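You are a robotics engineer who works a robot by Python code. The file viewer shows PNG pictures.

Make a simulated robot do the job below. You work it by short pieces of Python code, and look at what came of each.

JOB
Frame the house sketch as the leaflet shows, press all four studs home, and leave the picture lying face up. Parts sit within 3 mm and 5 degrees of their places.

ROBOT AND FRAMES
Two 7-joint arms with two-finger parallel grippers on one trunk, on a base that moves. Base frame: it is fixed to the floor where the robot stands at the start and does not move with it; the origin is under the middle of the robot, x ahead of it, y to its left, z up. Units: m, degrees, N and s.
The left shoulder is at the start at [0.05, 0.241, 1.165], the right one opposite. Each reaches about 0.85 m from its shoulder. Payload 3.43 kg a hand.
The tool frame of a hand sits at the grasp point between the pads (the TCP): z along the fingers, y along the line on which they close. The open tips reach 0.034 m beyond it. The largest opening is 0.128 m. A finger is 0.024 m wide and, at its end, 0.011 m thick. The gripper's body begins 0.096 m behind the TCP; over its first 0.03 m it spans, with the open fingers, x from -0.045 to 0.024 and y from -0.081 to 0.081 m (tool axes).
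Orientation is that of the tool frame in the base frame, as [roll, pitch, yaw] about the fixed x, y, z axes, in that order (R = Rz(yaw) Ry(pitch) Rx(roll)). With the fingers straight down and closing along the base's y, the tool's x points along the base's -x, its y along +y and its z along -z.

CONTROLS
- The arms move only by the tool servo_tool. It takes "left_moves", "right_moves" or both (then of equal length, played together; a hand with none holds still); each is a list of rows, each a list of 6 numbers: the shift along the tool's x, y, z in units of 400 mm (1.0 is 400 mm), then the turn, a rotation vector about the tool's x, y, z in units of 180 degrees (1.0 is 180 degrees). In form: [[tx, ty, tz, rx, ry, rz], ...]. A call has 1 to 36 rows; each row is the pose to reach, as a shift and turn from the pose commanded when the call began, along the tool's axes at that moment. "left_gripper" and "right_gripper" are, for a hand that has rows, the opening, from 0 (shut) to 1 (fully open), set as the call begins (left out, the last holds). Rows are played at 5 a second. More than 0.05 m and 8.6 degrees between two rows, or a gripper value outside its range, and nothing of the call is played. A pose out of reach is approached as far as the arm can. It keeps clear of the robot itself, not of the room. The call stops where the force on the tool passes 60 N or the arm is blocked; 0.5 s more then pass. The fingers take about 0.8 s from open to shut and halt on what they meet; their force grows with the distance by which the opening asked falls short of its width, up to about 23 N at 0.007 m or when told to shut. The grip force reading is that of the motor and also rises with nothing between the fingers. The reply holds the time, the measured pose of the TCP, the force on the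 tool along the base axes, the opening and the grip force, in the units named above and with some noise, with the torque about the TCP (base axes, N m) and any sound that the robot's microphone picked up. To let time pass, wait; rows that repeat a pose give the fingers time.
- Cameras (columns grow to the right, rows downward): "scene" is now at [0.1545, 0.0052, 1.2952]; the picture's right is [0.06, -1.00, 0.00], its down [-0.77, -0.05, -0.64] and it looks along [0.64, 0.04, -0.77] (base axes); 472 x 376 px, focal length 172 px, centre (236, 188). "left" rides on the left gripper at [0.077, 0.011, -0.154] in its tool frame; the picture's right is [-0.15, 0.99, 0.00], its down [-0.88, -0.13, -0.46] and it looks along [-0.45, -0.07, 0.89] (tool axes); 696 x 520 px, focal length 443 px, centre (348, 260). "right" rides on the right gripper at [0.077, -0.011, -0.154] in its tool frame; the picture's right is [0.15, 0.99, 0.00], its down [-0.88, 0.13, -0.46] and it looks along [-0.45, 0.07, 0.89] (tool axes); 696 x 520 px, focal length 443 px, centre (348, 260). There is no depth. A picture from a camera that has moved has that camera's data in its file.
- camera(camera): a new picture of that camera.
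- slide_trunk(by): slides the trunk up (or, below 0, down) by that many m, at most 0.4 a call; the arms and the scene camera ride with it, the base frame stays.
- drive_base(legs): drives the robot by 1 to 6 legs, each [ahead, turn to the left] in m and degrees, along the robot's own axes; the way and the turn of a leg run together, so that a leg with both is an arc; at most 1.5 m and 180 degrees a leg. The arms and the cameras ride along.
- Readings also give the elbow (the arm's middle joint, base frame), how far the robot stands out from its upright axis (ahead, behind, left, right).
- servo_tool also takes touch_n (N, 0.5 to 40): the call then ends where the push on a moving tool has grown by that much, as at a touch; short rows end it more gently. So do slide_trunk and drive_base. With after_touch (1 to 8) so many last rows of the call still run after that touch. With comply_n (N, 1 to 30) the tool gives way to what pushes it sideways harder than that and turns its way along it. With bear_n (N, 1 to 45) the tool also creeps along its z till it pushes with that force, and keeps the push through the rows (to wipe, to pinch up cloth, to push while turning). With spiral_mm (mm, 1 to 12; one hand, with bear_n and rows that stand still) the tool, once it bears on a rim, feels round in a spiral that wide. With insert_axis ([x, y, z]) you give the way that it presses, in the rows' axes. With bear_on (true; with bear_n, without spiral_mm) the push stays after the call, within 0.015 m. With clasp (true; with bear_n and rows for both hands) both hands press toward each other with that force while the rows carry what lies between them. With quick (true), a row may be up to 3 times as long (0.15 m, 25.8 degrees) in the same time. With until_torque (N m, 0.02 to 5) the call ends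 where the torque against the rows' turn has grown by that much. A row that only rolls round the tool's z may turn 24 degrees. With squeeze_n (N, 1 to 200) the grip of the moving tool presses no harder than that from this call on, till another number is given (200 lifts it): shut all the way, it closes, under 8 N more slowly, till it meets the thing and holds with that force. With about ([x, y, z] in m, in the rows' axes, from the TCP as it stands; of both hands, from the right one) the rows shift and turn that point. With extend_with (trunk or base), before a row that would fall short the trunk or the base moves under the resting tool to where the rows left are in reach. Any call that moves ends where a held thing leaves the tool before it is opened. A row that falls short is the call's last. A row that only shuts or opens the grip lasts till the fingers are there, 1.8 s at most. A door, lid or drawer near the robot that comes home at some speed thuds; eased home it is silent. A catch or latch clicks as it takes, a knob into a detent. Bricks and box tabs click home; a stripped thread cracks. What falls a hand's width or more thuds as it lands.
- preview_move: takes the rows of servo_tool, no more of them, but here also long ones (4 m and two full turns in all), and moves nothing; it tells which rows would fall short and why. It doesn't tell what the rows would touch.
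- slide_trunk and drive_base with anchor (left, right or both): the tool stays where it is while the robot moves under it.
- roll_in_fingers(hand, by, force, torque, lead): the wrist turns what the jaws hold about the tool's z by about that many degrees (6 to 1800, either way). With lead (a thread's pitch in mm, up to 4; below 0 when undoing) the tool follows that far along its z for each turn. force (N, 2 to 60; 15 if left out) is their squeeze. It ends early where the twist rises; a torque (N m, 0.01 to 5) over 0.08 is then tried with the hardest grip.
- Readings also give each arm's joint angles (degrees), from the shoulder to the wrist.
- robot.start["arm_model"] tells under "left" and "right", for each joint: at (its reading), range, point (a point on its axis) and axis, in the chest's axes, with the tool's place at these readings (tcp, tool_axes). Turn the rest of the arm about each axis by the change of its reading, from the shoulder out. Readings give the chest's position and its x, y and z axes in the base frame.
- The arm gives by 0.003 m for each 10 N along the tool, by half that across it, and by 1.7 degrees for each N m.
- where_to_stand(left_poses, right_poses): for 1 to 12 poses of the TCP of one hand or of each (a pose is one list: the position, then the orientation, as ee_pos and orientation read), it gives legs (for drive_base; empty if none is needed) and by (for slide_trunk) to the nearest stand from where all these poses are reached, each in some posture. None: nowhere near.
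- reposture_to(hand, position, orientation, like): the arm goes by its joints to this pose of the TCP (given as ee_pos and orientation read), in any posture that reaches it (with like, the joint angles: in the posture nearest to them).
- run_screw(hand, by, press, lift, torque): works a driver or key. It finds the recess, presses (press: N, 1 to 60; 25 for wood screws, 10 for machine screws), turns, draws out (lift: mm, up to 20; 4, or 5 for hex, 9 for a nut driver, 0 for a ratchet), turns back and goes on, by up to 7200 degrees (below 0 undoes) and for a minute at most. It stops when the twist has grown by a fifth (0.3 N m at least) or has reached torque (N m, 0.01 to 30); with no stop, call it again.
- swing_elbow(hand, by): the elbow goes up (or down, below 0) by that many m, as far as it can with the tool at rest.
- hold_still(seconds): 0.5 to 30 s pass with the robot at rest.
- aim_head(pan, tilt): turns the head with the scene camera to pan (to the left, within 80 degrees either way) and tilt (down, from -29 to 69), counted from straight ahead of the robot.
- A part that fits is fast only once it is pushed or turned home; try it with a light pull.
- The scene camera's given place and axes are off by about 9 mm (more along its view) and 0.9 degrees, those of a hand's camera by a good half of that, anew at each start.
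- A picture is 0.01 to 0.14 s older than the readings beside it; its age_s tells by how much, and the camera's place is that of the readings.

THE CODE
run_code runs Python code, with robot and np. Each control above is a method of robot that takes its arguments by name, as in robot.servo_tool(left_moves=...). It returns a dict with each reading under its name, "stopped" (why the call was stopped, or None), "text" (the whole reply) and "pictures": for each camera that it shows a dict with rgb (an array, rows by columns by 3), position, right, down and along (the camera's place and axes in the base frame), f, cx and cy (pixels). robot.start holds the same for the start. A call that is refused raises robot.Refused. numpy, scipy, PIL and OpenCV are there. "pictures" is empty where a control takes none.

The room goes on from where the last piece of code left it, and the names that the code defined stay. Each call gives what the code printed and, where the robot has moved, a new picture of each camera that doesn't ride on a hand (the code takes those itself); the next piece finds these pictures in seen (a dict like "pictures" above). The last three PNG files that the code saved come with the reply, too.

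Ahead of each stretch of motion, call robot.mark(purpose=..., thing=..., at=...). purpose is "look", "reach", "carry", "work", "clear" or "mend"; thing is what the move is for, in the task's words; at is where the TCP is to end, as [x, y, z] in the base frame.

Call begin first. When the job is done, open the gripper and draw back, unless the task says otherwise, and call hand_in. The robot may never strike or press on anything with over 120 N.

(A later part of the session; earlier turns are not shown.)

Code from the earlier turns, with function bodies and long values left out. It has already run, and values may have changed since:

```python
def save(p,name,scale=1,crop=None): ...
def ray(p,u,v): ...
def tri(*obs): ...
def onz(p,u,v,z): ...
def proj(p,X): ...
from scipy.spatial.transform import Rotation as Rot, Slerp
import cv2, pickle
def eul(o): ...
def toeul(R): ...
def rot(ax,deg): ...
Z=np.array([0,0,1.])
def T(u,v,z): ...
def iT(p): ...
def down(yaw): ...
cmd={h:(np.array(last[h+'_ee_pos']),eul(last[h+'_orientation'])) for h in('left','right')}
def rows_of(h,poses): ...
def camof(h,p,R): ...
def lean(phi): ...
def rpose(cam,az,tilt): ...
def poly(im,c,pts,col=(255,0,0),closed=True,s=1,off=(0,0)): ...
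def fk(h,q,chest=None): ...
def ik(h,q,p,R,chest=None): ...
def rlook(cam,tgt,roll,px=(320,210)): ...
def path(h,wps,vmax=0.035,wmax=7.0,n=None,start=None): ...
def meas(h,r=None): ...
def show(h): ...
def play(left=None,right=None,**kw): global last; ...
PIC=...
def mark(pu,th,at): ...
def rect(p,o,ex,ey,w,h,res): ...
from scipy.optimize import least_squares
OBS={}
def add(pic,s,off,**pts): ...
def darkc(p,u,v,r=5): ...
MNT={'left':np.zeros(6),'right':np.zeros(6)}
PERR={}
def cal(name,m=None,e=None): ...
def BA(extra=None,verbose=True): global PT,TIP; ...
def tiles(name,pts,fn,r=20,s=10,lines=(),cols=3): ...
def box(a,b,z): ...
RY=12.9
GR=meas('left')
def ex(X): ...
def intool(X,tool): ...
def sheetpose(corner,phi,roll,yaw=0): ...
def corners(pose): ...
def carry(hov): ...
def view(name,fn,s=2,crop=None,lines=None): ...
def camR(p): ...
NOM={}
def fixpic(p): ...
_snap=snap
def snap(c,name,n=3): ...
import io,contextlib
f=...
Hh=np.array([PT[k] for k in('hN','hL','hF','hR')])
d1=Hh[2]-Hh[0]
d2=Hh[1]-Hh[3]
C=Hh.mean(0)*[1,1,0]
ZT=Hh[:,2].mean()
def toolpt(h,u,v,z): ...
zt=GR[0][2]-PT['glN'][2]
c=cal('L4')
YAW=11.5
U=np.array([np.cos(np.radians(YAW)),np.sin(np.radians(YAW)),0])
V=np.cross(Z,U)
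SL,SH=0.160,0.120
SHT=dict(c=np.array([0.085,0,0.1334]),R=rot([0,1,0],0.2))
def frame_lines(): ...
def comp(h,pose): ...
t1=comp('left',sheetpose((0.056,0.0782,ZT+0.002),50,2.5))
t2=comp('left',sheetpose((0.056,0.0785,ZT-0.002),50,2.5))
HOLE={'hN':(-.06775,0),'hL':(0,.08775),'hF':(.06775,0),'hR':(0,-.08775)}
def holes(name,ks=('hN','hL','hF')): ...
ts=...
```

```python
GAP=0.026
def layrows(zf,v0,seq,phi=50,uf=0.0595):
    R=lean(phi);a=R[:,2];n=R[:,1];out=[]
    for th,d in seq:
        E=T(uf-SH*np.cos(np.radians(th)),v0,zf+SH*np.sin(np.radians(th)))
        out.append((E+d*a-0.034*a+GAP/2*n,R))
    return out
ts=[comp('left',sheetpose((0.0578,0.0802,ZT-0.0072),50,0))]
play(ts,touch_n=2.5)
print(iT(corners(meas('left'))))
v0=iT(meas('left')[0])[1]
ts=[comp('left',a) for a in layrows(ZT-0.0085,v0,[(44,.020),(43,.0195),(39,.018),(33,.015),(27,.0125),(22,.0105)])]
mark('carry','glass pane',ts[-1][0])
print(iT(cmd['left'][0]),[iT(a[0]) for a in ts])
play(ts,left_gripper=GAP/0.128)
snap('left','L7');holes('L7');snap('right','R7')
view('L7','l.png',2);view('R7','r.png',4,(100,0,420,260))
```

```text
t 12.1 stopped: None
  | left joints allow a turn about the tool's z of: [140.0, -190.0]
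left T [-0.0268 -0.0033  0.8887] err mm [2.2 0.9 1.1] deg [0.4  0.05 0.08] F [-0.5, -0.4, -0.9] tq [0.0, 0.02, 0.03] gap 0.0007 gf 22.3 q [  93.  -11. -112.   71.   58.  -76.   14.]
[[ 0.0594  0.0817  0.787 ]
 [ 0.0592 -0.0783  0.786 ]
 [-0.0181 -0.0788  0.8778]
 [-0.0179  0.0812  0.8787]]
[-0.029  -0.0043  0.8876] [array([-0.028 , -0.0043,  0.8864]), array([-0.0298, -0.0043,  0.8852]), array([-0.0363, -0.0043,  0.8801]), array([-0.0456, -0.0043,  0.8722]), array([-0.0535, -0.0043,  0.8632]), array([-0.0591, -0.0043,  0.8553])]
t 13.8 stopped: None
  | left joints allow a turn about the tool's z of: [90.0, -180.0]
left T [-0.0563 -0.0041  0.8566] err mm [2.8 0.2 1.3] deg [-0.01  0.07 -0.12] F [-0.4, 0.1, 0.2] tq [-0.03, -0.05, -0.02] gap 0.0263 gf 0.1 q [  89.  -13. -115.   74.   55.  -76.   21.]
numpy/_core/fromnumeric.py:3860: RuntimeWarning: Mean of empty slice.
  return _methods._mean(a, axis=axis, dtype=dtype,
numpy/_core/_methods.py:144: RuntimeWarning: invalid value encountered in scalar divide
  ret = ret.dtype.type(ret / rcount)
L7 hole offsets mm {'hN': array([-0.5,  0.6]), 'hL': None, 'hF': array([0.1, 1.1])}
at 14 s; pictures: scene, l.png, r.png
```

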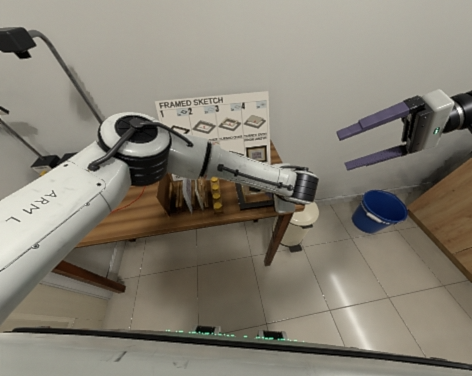

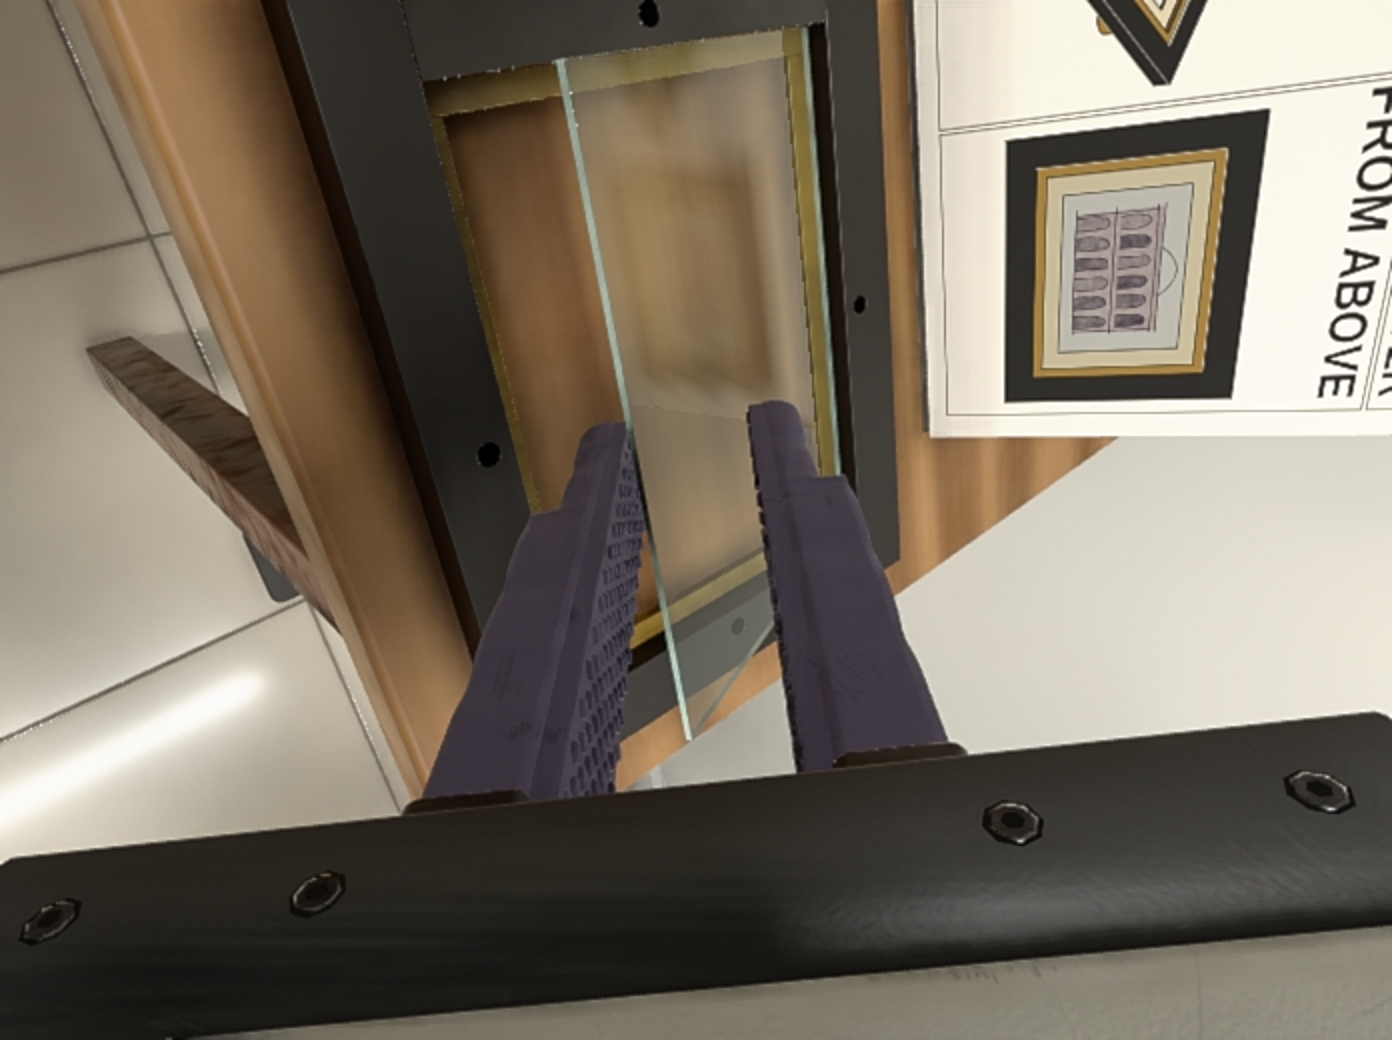

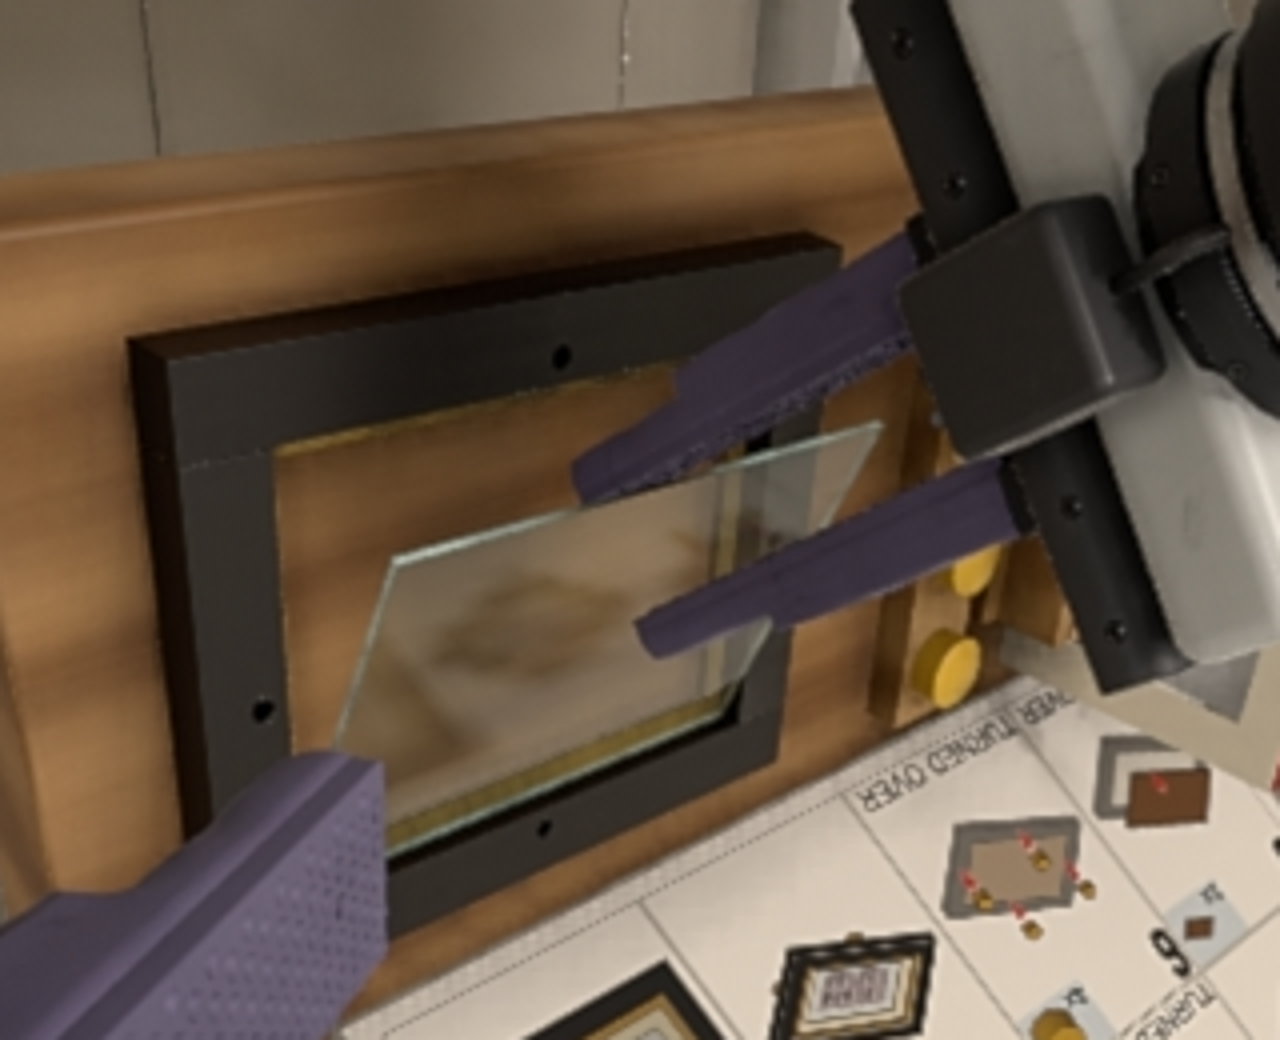

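```python
print('edge',iT(tri((cal('L7'),561/2,61/2),(cal('R7'),100+880/4,424/4))[0]),iT(tri((cal('L7'),689/2,739/2),(cal('R7'),100+395/4,560/4))[0]))
a=layrows(ZT-0.0085,v0,[(17.5,.008),(13.5,.0053),(10.7,.0028),(8.7,0.0005)])
p,R=a[-1]
a+=[(p-0.003*U,R),(p-0.006*U+0.001*Z,R),(p-0.010*U+0.012*Z,R),(p-0.008*U+0.035*Z+0.005*V,R)]
ts=[comp('left',x) for x in a]
mark('carry','glass pane',ts[3][0])
play(ts)
snap('left','L8');snap('right','R8')
view('L8','l.png',2);view('R8','r.png',4,(100,0,420,260))
```

```text
edge [-0.0511  0.0809  0.8324] [-0.0505 -0.0783  0.8323]
t 15.9 stopped: None
  | left joints allow a turn about the tool's z of: [90.0, -190.0]
left T [-0.0802  0.0017  0.8706] err mm [ 1.3  0.2 -0.2] deg [ 0.01 -0.03  0.18] F [-0.4, 0.9, -0.1] tq [-0.02, -0.01, -0.02] gap 0.0262 gf 0.1 q [  91.  -12. -113.   80.   56.  -81.   24.]
at 16 s; pictures: scene, l.png, r.png
```

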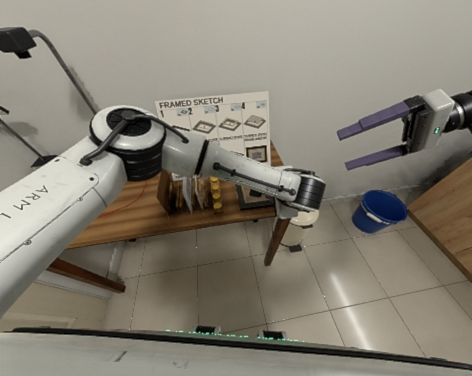

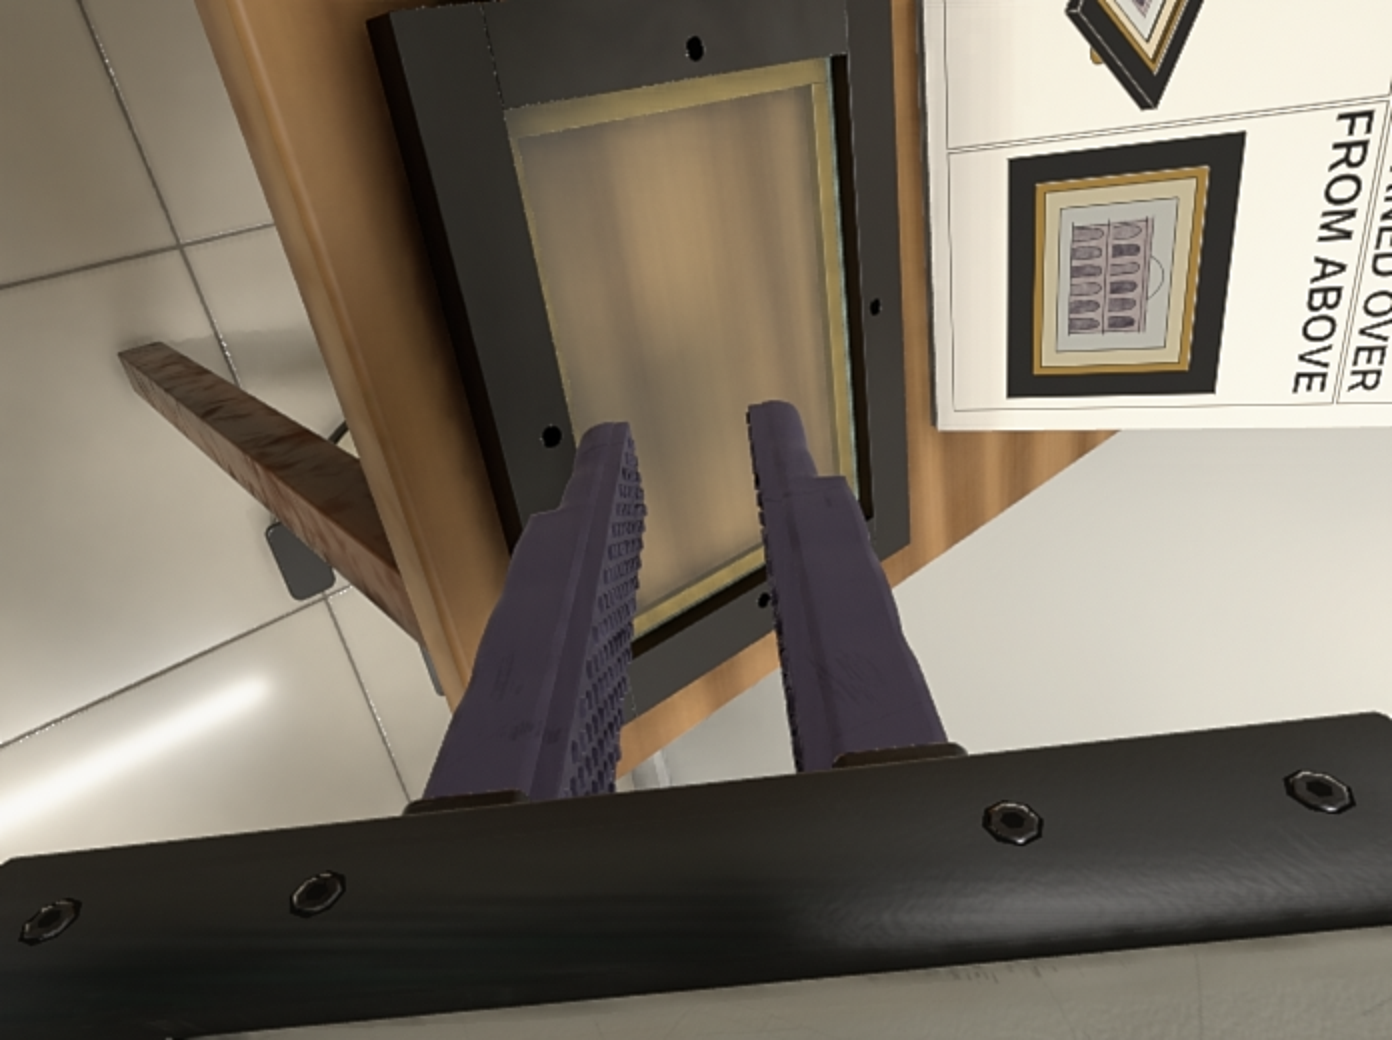

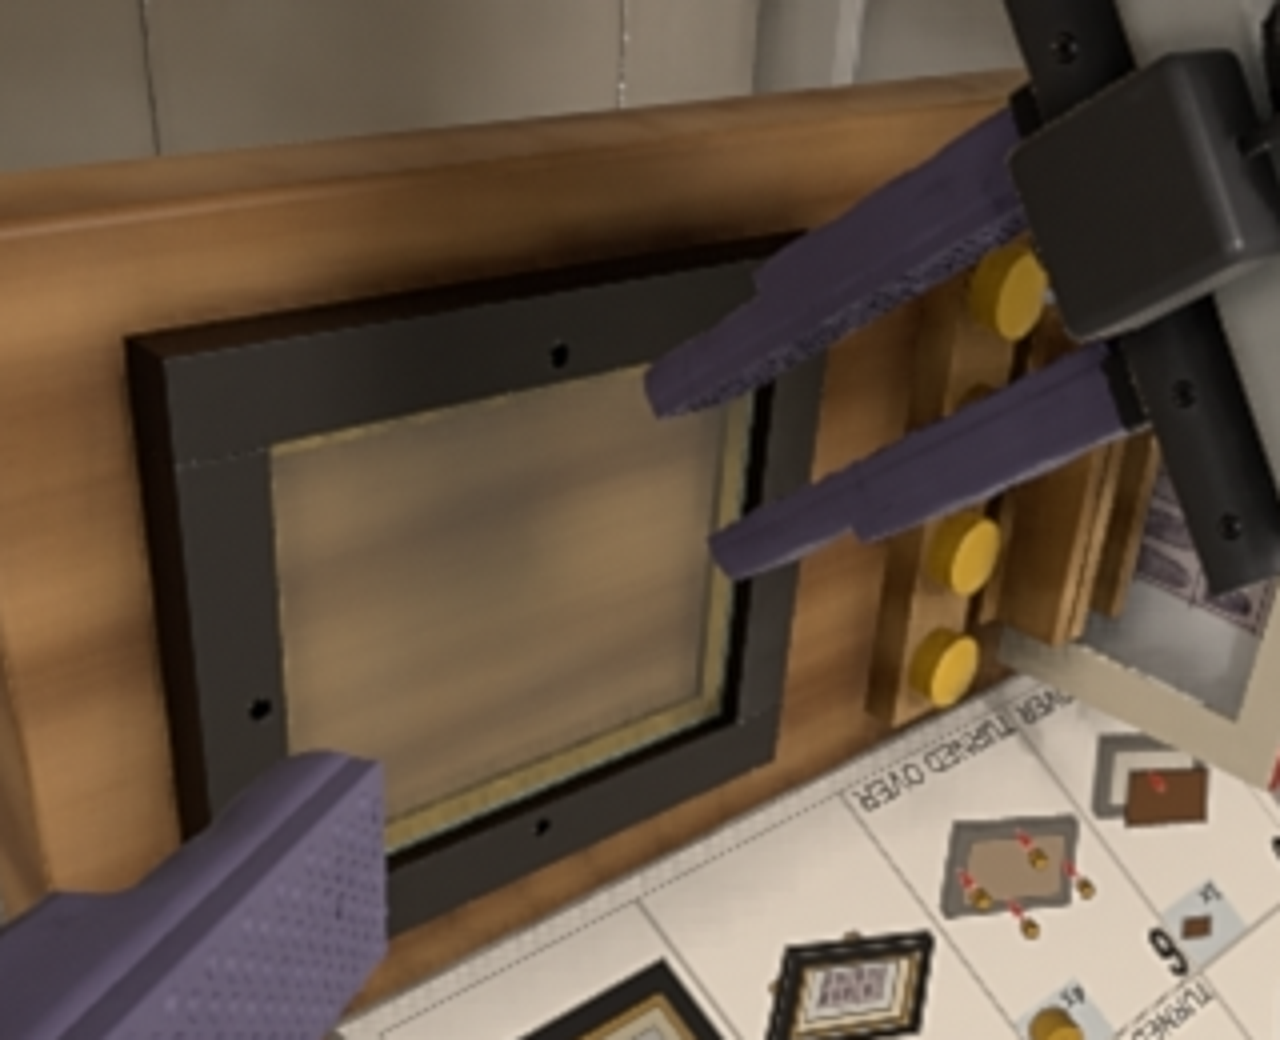

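```python
holes('L8')
RD=np.array([np.cos(np.radians(12.8)),np.sin(np.radians(12.8)),0]);RN=np.cross(Z,RD)
def reach_sheet(key,dv,thing):
    X=PT[key]+0.081*RD+dv*RN;X[2]=0.9228
    g=(X-0.002*U-0.0005*V+0.0008*Z,down(RY));u,v,z=iT(g[0])
    ps=path('left',[(T(-0.055,0.06,0.95),rot(V,-27)@down(RY-68)),(T(u-0.004,v-0.02,0.99),down(RY-6)),(g[0]+0.04*Z,g[1]),g],vmax=0.035)
    ps=ps[:-1]+[((ps[-2][0]+3*g[0])/4,g[1]),g] if np.linalg.norm(ps[-2][0]-g[0])>0.008 else ps
    print(np.array([iT(a[0]) for a in ps]).round(3))
    t=robot.preview_move(left_moves=rows_of('left',ps))['text'];assert t.startswith('every'),t
    mark('reach',thing,X);play(ps);print('want',iT(X))
reach_sheet('matN',-0.003,'mat')
snap('left','L9');view('L9','l.png',2)
```

```text
L8 hole offsets mm {'hN': array([ 0.6, -0.6]), 'hL': array([ 0.1, -0.3]), 'hF': array([-2. ,  0.6])}
[[-0.078  0.008  0.882]
 [-0.073  0.02   0.902]
 [-0.066  0.034  0.924]
 [-0.06   0.049  0.942]
 [-0.053  0.065  0.952]
 [-0.047  0.08   0.959]
 [-0.041  0.095  0.966]
 [-0.035  0.109  0.971]
 [-0.029  0.124  0.976]
 [-0.024  0.138  0.98 ]
 [-0.018  0.153  0.984]
 [-0.013  0.169  0.986]
 [-0.008  0.185  0.988]
 [-0.003  0.203  0.99 ]
 [ 0.002  0.223  0.988]
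 [ 0.005  0.238  0.96 ]
 [ 0.005  0.238  0.935]
 [ 0.005  0.238  0.927]
 [ 0.005  0.238  0.924]]
t 20.0 stopped: None
  | left joints allow a turn about the tool's z of: [230.0, -110.0]
left T [0.0078 0.2405 0.9233] err mm [ 2.6  2.5 -0.3] deg [-0.05 -0.22  0.2 ] F [0.5, -0.6, -0.2] tq [0.02, 0.02, -0.02] gap 0.0262 gf 0.0 q [ 90.  28. -91.  76.  90. -89.  61.]
want [0.0072 0.2385 0.9228]
at 20 s; pictures: scene, l.png
```

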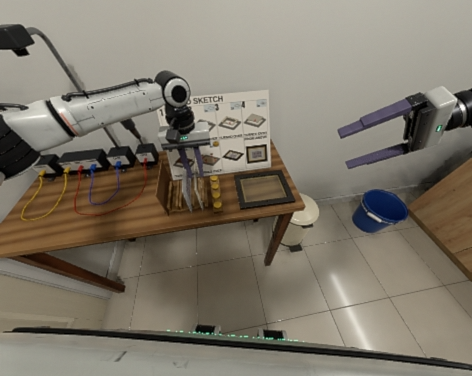

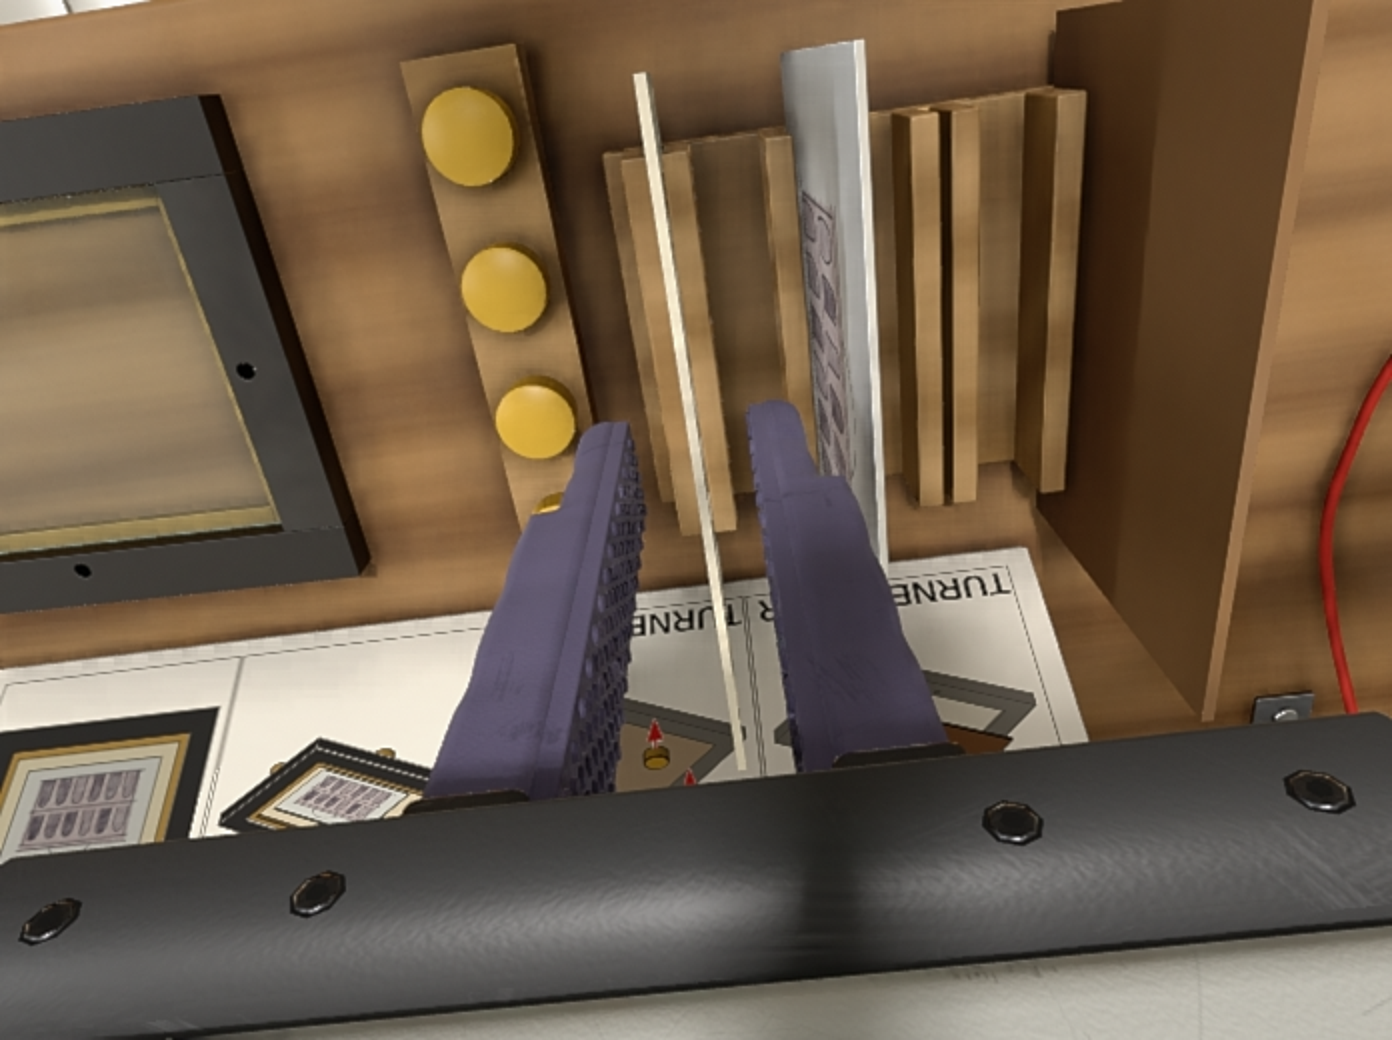

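```python
print('rail',iT(tri((cal('L1'),694/3,228/3),(cal('L9'),688/2,150/2))[0]));holes('L9',('hL','hF'))
p,R=cmd['left'];play([(p-0.0012*V,R)],left_gripper=0.0);GR=meas('left')
snap('left','L10');tiles('L10',[(320,36)],'a.png',r=22,cols=1,s=14)
```

```text
rail [-0.0539  0.2455  0.8196]
L9 hole offsets mm {'hL': array([0.3, 1.9]), 'hF': array([0.6, 2.6])}
t 20.8 stopped: None
  | left joints allow a turn about the tool's z of: [230.0, -110.0]
left T [0.008  0.239  0.9252] err mm [2.8 2.2 1.6] deg [-0.05 -0.22  0.1 ] F [0.6, 0.0, -0.7] tq [-0.02, 0.0, -0.02] gap 0.001 gf 23.1 q [ 90.  28. -91.  75.  90. -89.  61.]
at 21 s; pictures: scene, a.png
```

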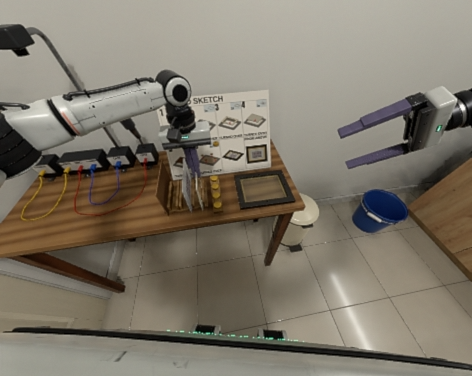

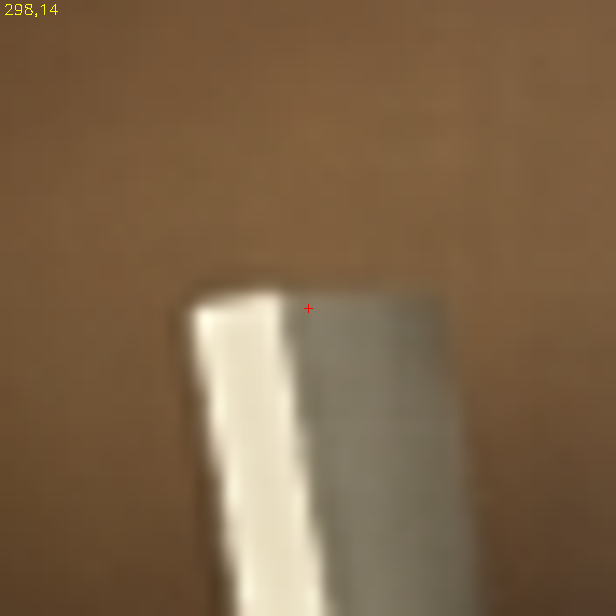

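```python
add('L9',2,(0,0),hoR=(402,64),hoL=(516,44),skN=(858,40),s1=(468,136),s2=(504,289),s3=(535,421),matN=(640,73),matF=(741,769),bkF=(1207,720))
OBS[('L3','matF')]=(221.3,396.9);OBS[('L3','bkF')]=(446.2,373.5)
def track(a,b,keys):
    g=[cv2.cvtColor(PIC[n]['rgb'],cv2.COLOR_RGB2GRAY) for n in(a,b)]
    p0=np.array([OBS[(a,k)] for k in keys],np.float32)-.5
    p1,st,er=cv2.calcOpticalFlowPyrLK(g[0],g[1],p0,None,winSize=(15,15),maxLevel=1)
    for k,q in zip(keys,p1): OBS[(b,k)]=tuple(q.astype(float)+.5)
    print((p1-p0).round(1).tolist())
track('L9','L10',['hoR','hoL','skN','bkF'])
def quietBA(n=30):
    with contextlib.redirect_stdout(io.StringIO()) as f: BA(ex)
    print('\n'.join(l for l in f.getvalue().split('\n') if l.startswith(('  res L','cost','left','right'))))
quietBA()
print({k:(np.r_[v[:3]*1000,np.degrees(v[3:])]).round(2) for k,v in PERR.items() if k in('L9','L10')})
def truetool(name):
    c=cal(name);h=c['hand'];t,Rn=NOM[h];m=MNT[h]
    R=camR(c)@(Rot.from_rotvec(m[3:]).as_matrix()@Rn).T
    return c['position']-R@(t+m[:3]),R
def setsheet(name,top,bot):
    global SHT
    zt=truetool(name)[0][2]-PT['glN'][2]
    a,b=toolpt('left',*top,zt),toolpt('left',*bot,zt+SH)
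    SHT=dict(c=b,R=rot([0,1,0],np.degrees((b[0]-a[0])/SH)));print(a,b)
setsheet('L10',(314.8,35.4),(328,35.1))
C=C+0.001*V+0.0003*U
def carry(hov,low=False):
    p,R=cmd['left'];u,v,z=iT(p)
    w=[(p+0.025*Z,R),(p+0.048*Z,R),(T(u-0.004,v-0.05,z+0.07),down(RY-14)),(T(-0.02,0.07,0.975),rot(V,-20)@down(RY-62)),(hov[0]+0.022*Z,hov[1]),hov]
    return path('left',w,vmax=0.028)
hov=sheetpose((0.055,0.0775,ZT+0.006),50,2.5)
OFF=np.array([0.0021,0.0007,0.0015]);offv=T(*OFF)-C
hov=(hov[0]-offv,hov[1])
ps=carry(hov)
for a in ps: print(iT(a[0]).round(3),iT(corners(a)[:2]).round(3).ravel())
print(robot.preview_move(left_moves=rows_of('left',ps))['text'])
```

```text
[[4.0, -2.0], [4.0, -1.600000023841858], [5.900000095367432, -3.0999999046325684], [3.700000047683716, -2.4000000953674316]]
  res L3 iFL [ 1.  -0.3]
cost 63.730583761476375 tip [0.0111 0.001  0.0338]
left [ 3.9 -0.3 -4.5] [-0.23  0.14 -0.46] sd [0.7 0.5 0.8]
right [ 3.5  3.4 -2.3] [-0.36  0.62  0.39] sd [0.7 0.7 1.1]
{'L10': array([ 0.2 , -0.33, -0.06, -0.1 ,  0.  , -0.01]), 'L9': array([-0.19,  0.  ,  0.7 , -0.03,  0.04, -0.02])}
[ 0.0822 -0.0002  0.0158] [0.0822 0.     0.1358]
[0.005 0.236 0.936] [-0.077  0.234  0.8    0.083  0.238  0.8  ]
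[0.005 0.236 0.96 ] [-0.077  0.234  0.824  0.083  0.238  0.824]
[0.004 0.224 0.983] [-0.078  0.227  0.847  0.082  0.222  0.847]
[0.002 0.199 0.992] [-0.079  0.211  0.856  0.079  0.187  0.856]
[-0.     0.177  0.994] [-0.079  0.199  0.858  0.075  0.156  0.858]
[-0.003  0.158  0.993] [-0.075  0.19   0.855  0.072  0.129  0.858]
[-0.005  0.141  0.991] [-0.069  0.183  0.851  0.071  0.105  0.859]
[-0.008  0.126  0.989] [-0.059  0.176  0.847  0.07   0.083  0.86 ]
[-0.011  0.112  0.986] [-0.049  0.17   0.843  0.069  0.062  0.861]
[-0.014  0.099  0.983] [-0.037  0.162  0.839  0.068  0.043  0.862]
[-0.017  0.085  0.979] [-0.024  0.153  0.836  0.066  0.023  0.861]
[-0.02   0.07   0.975] [-0.012  0.142  0.834  0.062  0.002  0.86 ]
[-0.023  0.055  0.971] [ 0.001  0.13   0.833  0.059 -0.016  0.859]
[-0.026  0.042  0.966] [ 0.014  0.119  0.833  0.057 -0.033  0.856]
[-0.03   0.028  0.96 ] [ 0.027  0.107  0.834  0.054 -0.05   0.853]
[-0.033  0.015  0.951] [ 0.04   0.093  0.834  0.052 -0.066  0.847]
[-0.036  0.002  0.935] [ 0.051  0.079  0.828  0.049 -0.081  0.834]
[-0.037  0.001  0.915] [ 0.053  0.077  0.808  0.048 -0.083  0.813]
[-0.037  0.001  0.905] [ 0.053  0.077  0.798  0.048 -0.083  0.803]
every row is in reach
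at 21 s; pictures: scene
```

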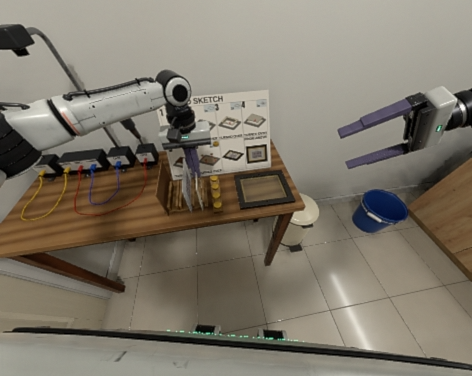

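```python
def carry(hov):
    p,R=cmd['left'];u,v,z=iT(p)
    w=[(p+0.03*Z,R),(p+0.06*Z,R),(T(u-0.004,v-0.05,z+0.078),down(RY-14)),(T(-0.02,0.07,0.98),rot(V,-20)@down(RY-62)),(hov[0]+0.022*Z,hov[1]),hov]
    return path('left',w,vmax=0.028)
mark('carry','mat',hov[0]);play(carry(hov))
print(iT(corners(meas('left'))))
snap('left','L11');holes('L11',('hN','hL'));snap('right','R11')
view('L11','l.png',6,(190,0,400,170));view('R11','r.png',4,(100,0,420,260),[(corners(meas('left')),(255,0,0))])
```

```text
t 25.2 stopped: None
  | left joints allow a turn about the tool's z of: [190.0, -190.0]
left T [-0.0361  0.0005  0.9041] err mm [ 0.5 -0.1 -0.6] deg [ 0.02 -0.07 -0.  ] F [0.5, -0.1, -0.3] tq [-0.01, -0.03, 0.05] gap 0.001 gf 23.1 q [  94.   -8. -110.   78.   57.  -76.   16.]
[[ 0.0535  0.0767  0.7976]
 [ 0.049  -0.0832  0.8029]
 [-0.0281 -0.0779  0.8946]
 [-0.0237  0.0819  0.8893]]
L11 hole offsets mm {'hN': array([-1.5,  0.2]), 'hL': array([-1.8,  0.4])}
at 25 s; pictures: scene, l.png, r.png
```

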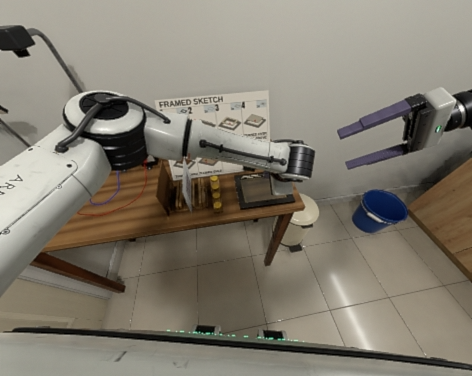

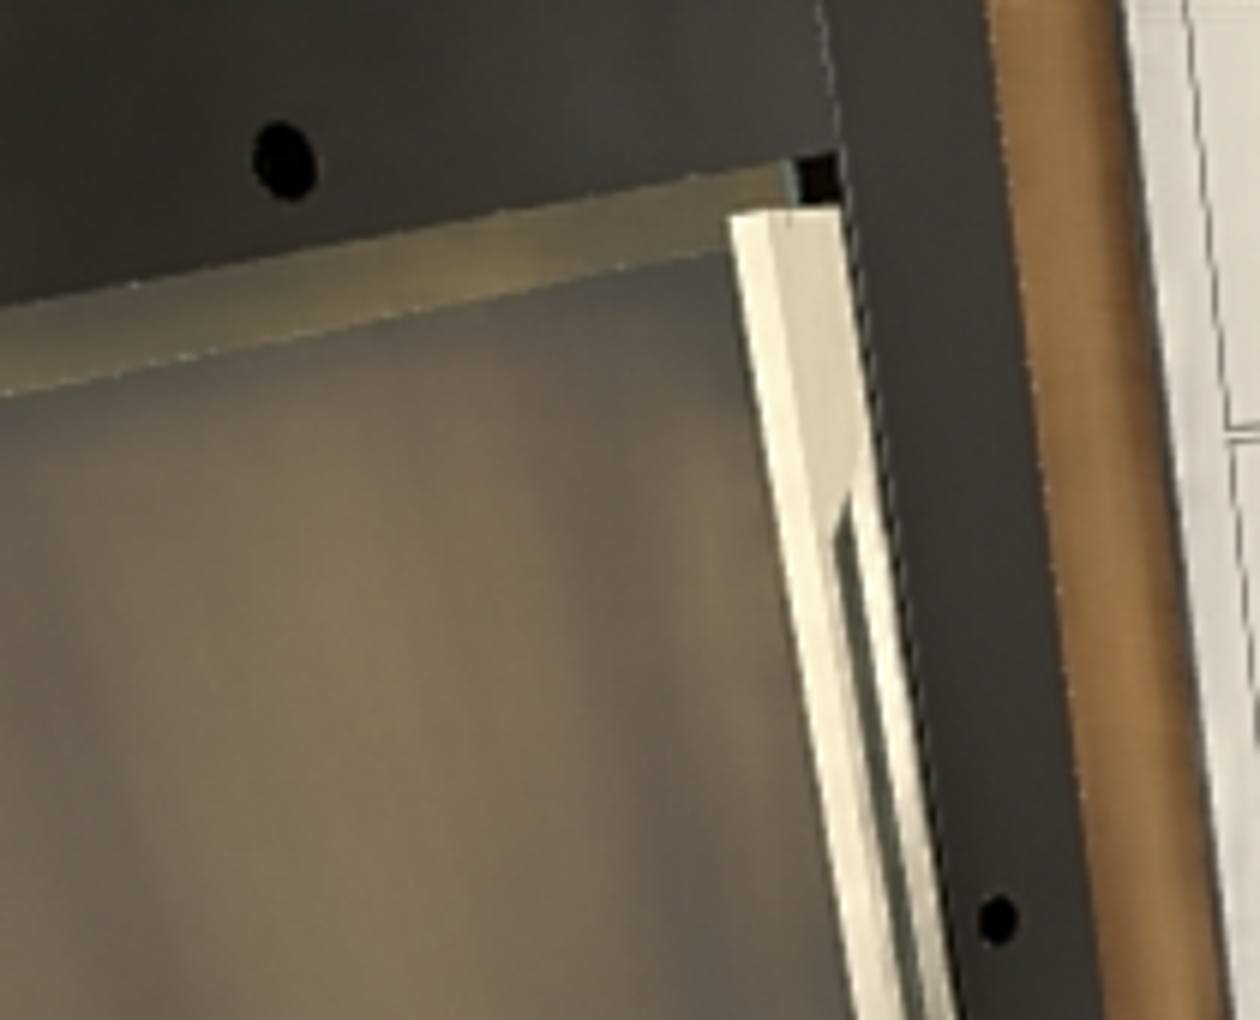

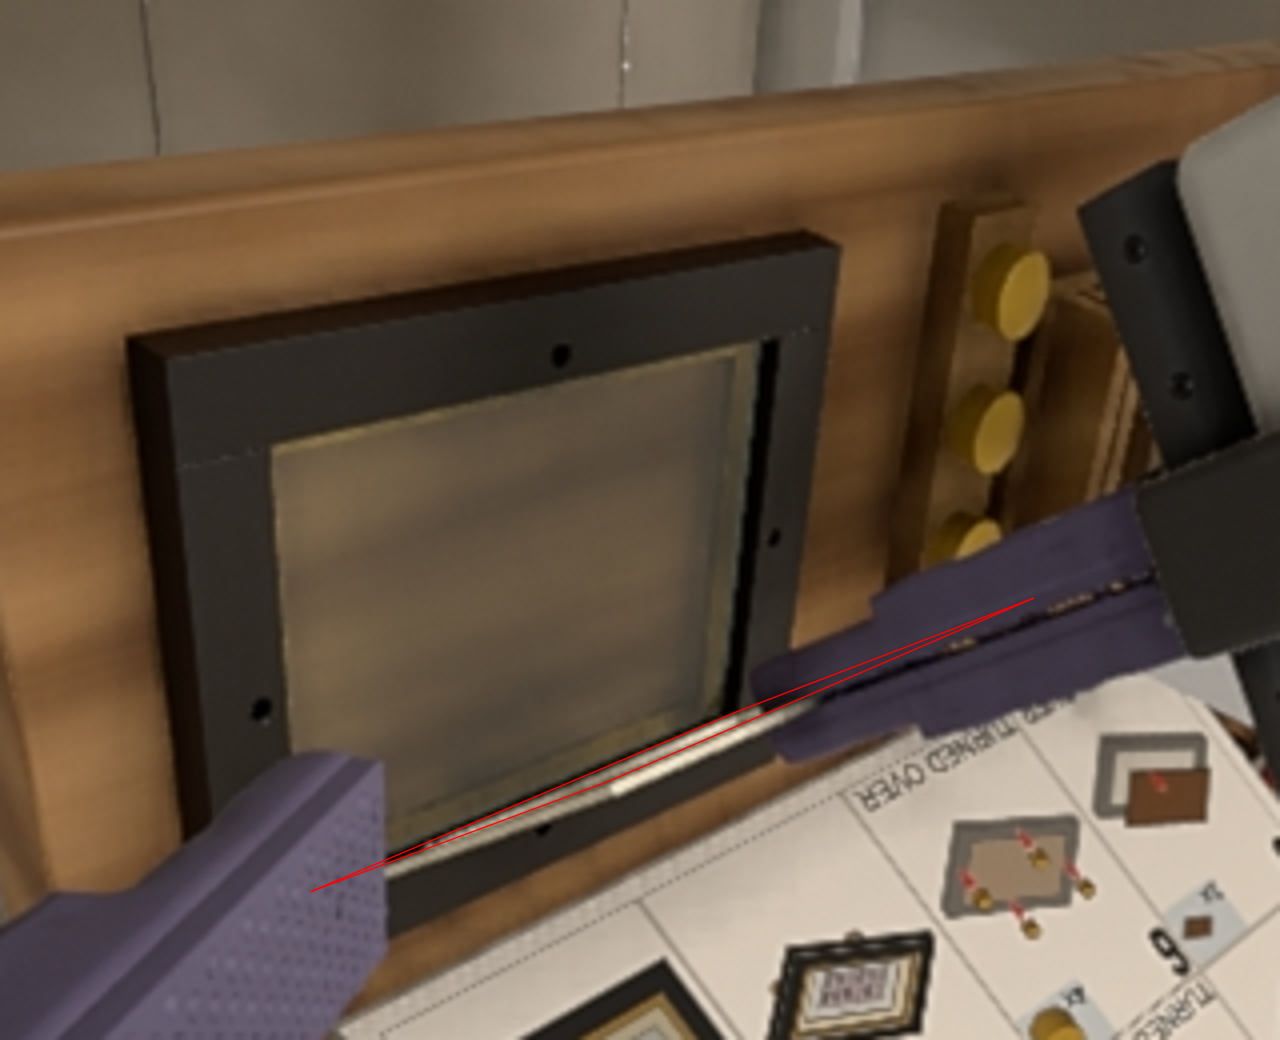

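```python
def darkc2(p,u,v,r):
    H_,W_=p['rgb'].shape[:2]
    for it in range(3):
        x0,y0=max(0,int(round(u))-r),max(0,int(round(v))-r)
        g=p['rgb'][y0:int(round(v))+r,x0:int(round(u))+r].astype(float).mean(2);bg=np.percentile(g,65)
        w=np.clip(bg*0.7-g,0,None);yy,xx=np.mgrid[:g.shape[0],:g.shape[1]]
        n,lab=cv2.connectedComponents((w>0).astype(np.uint8))
        best=min(range(1,n),key=lambda i:np.hypot(xx[lab==i].mean()+.5+x0-u,yy[lab==i].mean()+.5+y0-v)+(50 if (lab==i).sum()<5 else 0))
        w*=lab==best
        u,v=x0+.5+(w*xx).sum()/w.sum(),y0+.5+(w*yy).sum()/w.sum()
    return u,v
EST={}
def locate(name,ks=('hN','hL','hF')):
    """tool pose relative to the frame (frame taken as the table axes)"""
    PERR.pop(name,None);c=cal(name);ob=[]
    for k in ks:
        X=T(*HOLE[k],ZT);r=int(0.005*443/((X-c['position'])@c['along']))+2
        ob.append((X,darkc2(c,*proj(c,X),r)))
    def e_of(x):
        e=x[:6].copy();e[:3]+=np.cross(Z*x[6],c['position']-C);e[5]+=x[6];return e
    def res(x):
        cc=cal(name,None,e_of(x));return np.r_[np.concatenate([(proj(cc,X)-uv)/0.25 for X,uv in ob]),x[:3]/[0.0015,0.0015,0.0007],x[3:6]/0.001,x[6]/0.01]
    s=least_squares(res,np.zeros(7),x_scale=0.001);PERR[name]=e_of(s.x);EST[c['hand']]=truetool(name)
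    print(name,'tool corr mm',((iT(EST[c['hand']][0])-iT(c['tool'][0]))*1000).round(1),'frame yaw',round(-np.degrees(s.x[6]),2),'res',(s.fun[:2*len(ks)]*.25).round(1))
    return EST[c['hand']]
def compE(h,pose):
    pm,Rm=EST[h];pc,Rc=cmd[h]
    return pose[0]+pc-pm,Rc@Rm.T@pose[1]
print(iT(corners(locate('L11'))))
ts=[compE('left',sheetpose(*a)) for a in[((0.055,0.0775,ZT+0.001),50,2.5),((0.055,0.0785,ZT-0.002),50,2.5),((0.0555,0.0805,ZT-0.0026),50,2.3),((0.0565,0.0807,ZT-0.0032),50,1.2),((0.0573,0.0805,ZT-0.0042),50,0)]]
mark('carry','mat',ts[-1][0])
play(ts,touch_n=3)
snap('left','L12');print(iT(corners(locate('L12'))));snap('right','R12')
view('L12','l.png',6,(190,0,400,170));view('R12','r.png',6,(120,100,340,260))
```

```text
L11 tool corr mm [ 1.4 -0.3  0. ] frame yaw 0.2 res [ 0.1  0.   0.  -0.1 -0.1  0. ]
[[ 0.0553  0.0759  0.7975]
 [ 0.05   -0.0839  0.8029]
 [-0.0271 -0.0783  0.8946]
 [-0.0218  0.0815  0.8893]]
t 26.9 stopped: None
  | left joints allow a turn about the tool's z of: [160.0, -190.0]
left T [-0.0308 -0.0008  0.8946] err mm [1.2 0.5 0.7] deg [ 0.03 -0.23 -0.18] F [1.1, -0.3, -0.7] tq [-0.16, 0.08, -0.08] gap 0.001 gf 23.2 q [  92.  -10. -110.   73.   57.  -78.   15.]
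L12 tool corr mm [ 0.9 -0.5 -0.4] frame yaw 0.24 res [-0.  -0.1 -0.   0.1  0.1 -0. ]
[[ 0.0578  0.0808  0.7904]
 [ 0.0576 -0.0792  0.7904]
 [-0.0198 -0.0791  0.8822]
 [-0.0196  0.0809  0.8822]]
at 27 s; pictures: scene, l.png, r.png
```

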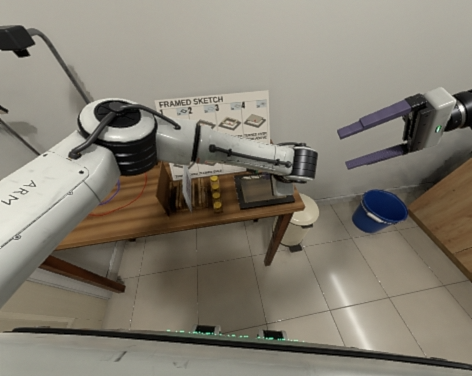

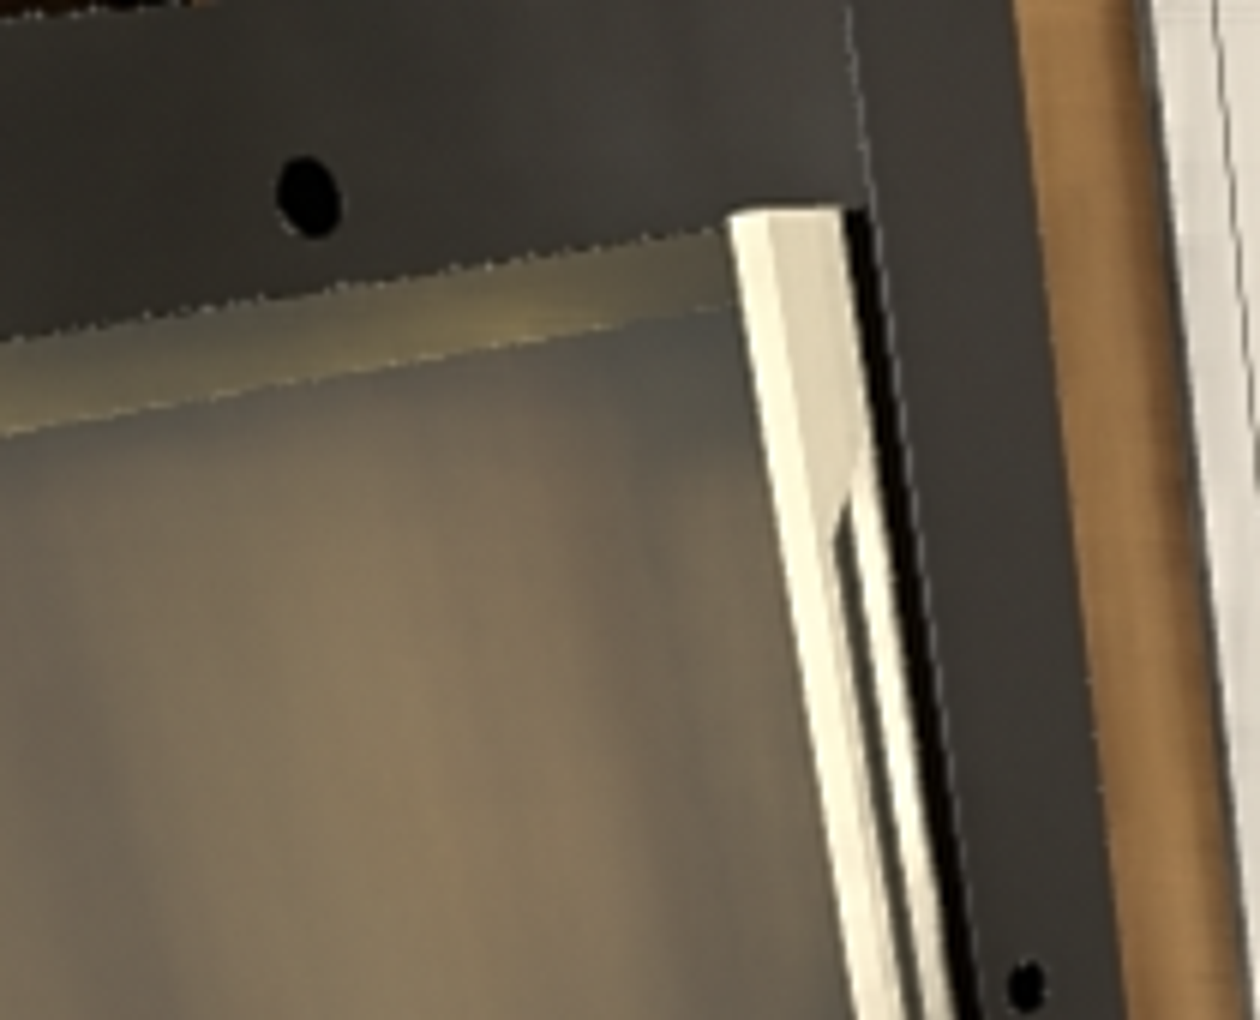

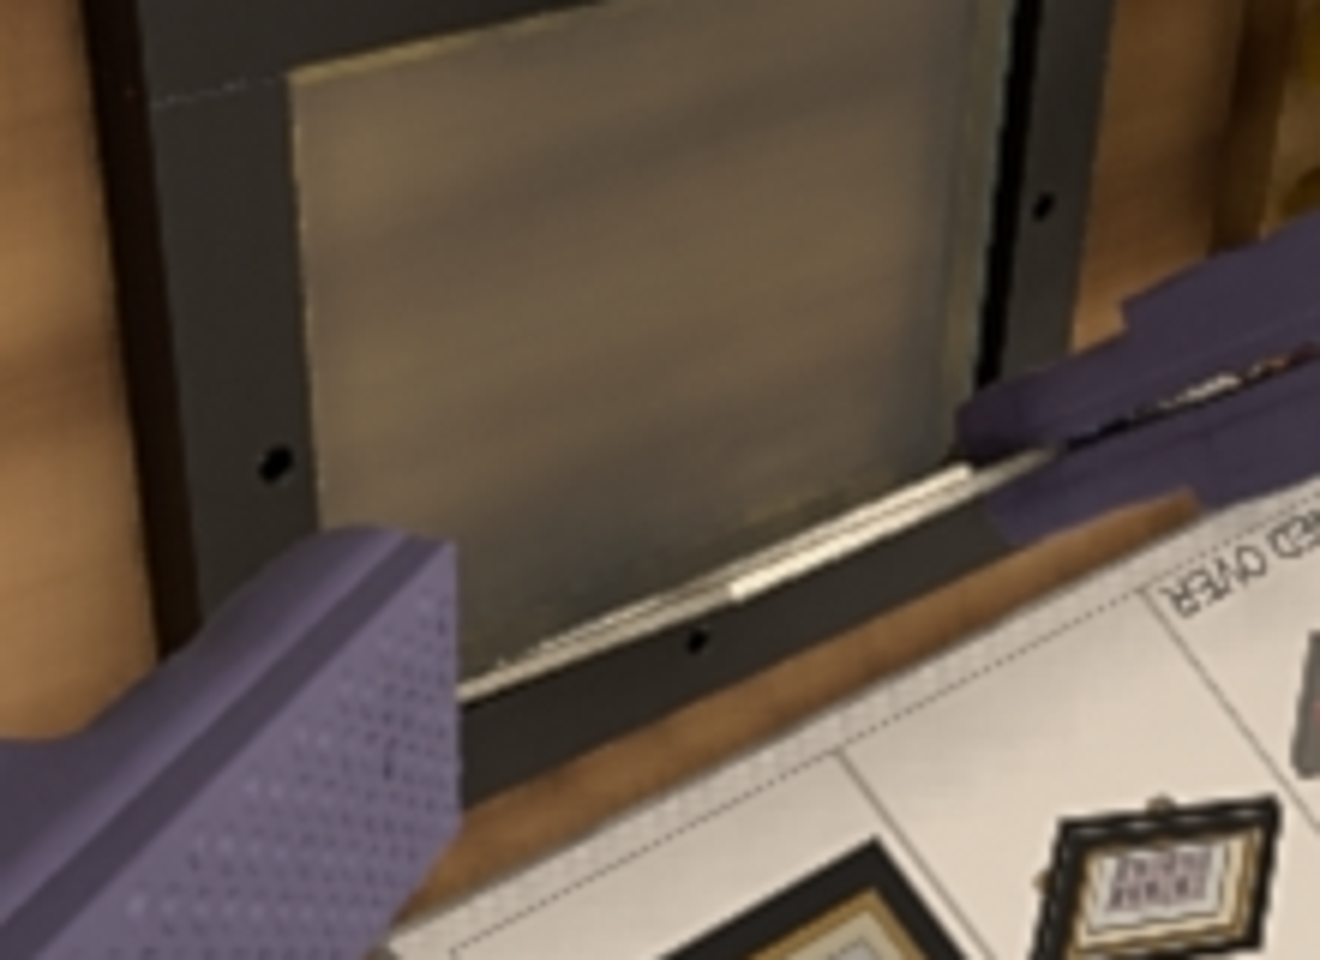

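```python
def laydown(thing,depth,d0=0.017):
    zf=ZT-depth;v0=iT(EST['left'][0])[1]-(iT(corners(EST['left']))[:2,1].mean())
    thE=np.degrees(np.arcsin((0.0094+depth)/SH))
    seq=[(43.5,d0),(42.5,d0),(39,d0-.001),(33,.014),(27,.012),(22,.010),(thE+8.8,.008),(thE+4.8,.0053),(thE+2,.0028),(thE,.0005)]
    a=layrows(zf,v0,seq);p,R=a[-1];k=len(a)
    a+=[(p-0.003*U,R),(p-0.006*U+0.001*Z,R),(p-0.009*U+0.012*Z,R),(p-0.006*U+0.035*Z+0.008*V,R)]
    ts=[compE('left',x) for x in a]
    mark('carry',thing,ts[k-1][0])
    play(ts,left_gripper=GAP/0.128)
laydown('mat',0.0065)
snap('left','L13');snap('right','R13')
view('L13','l.png',2);view('R13','r.png',4,(100,0,420,260))
```

```text
t 30.4 stopped: None
  | left joints allow a turn about the tool's z of: [110.0, -190.0]
left T [-0.079   0.0067  0.8732] err mm [0.1 0.8 1.6] deg [ 0.09  0.05 -0.03] F [0.5, -0.4, -0.5] tq [0.02, 0.02, -0.01] gap 0.0259 gf 0.1 q [  91.  -11. -112.   81.   56.  -81.   24.]
at 30 s; pictures: scene, l.png, r.png
```

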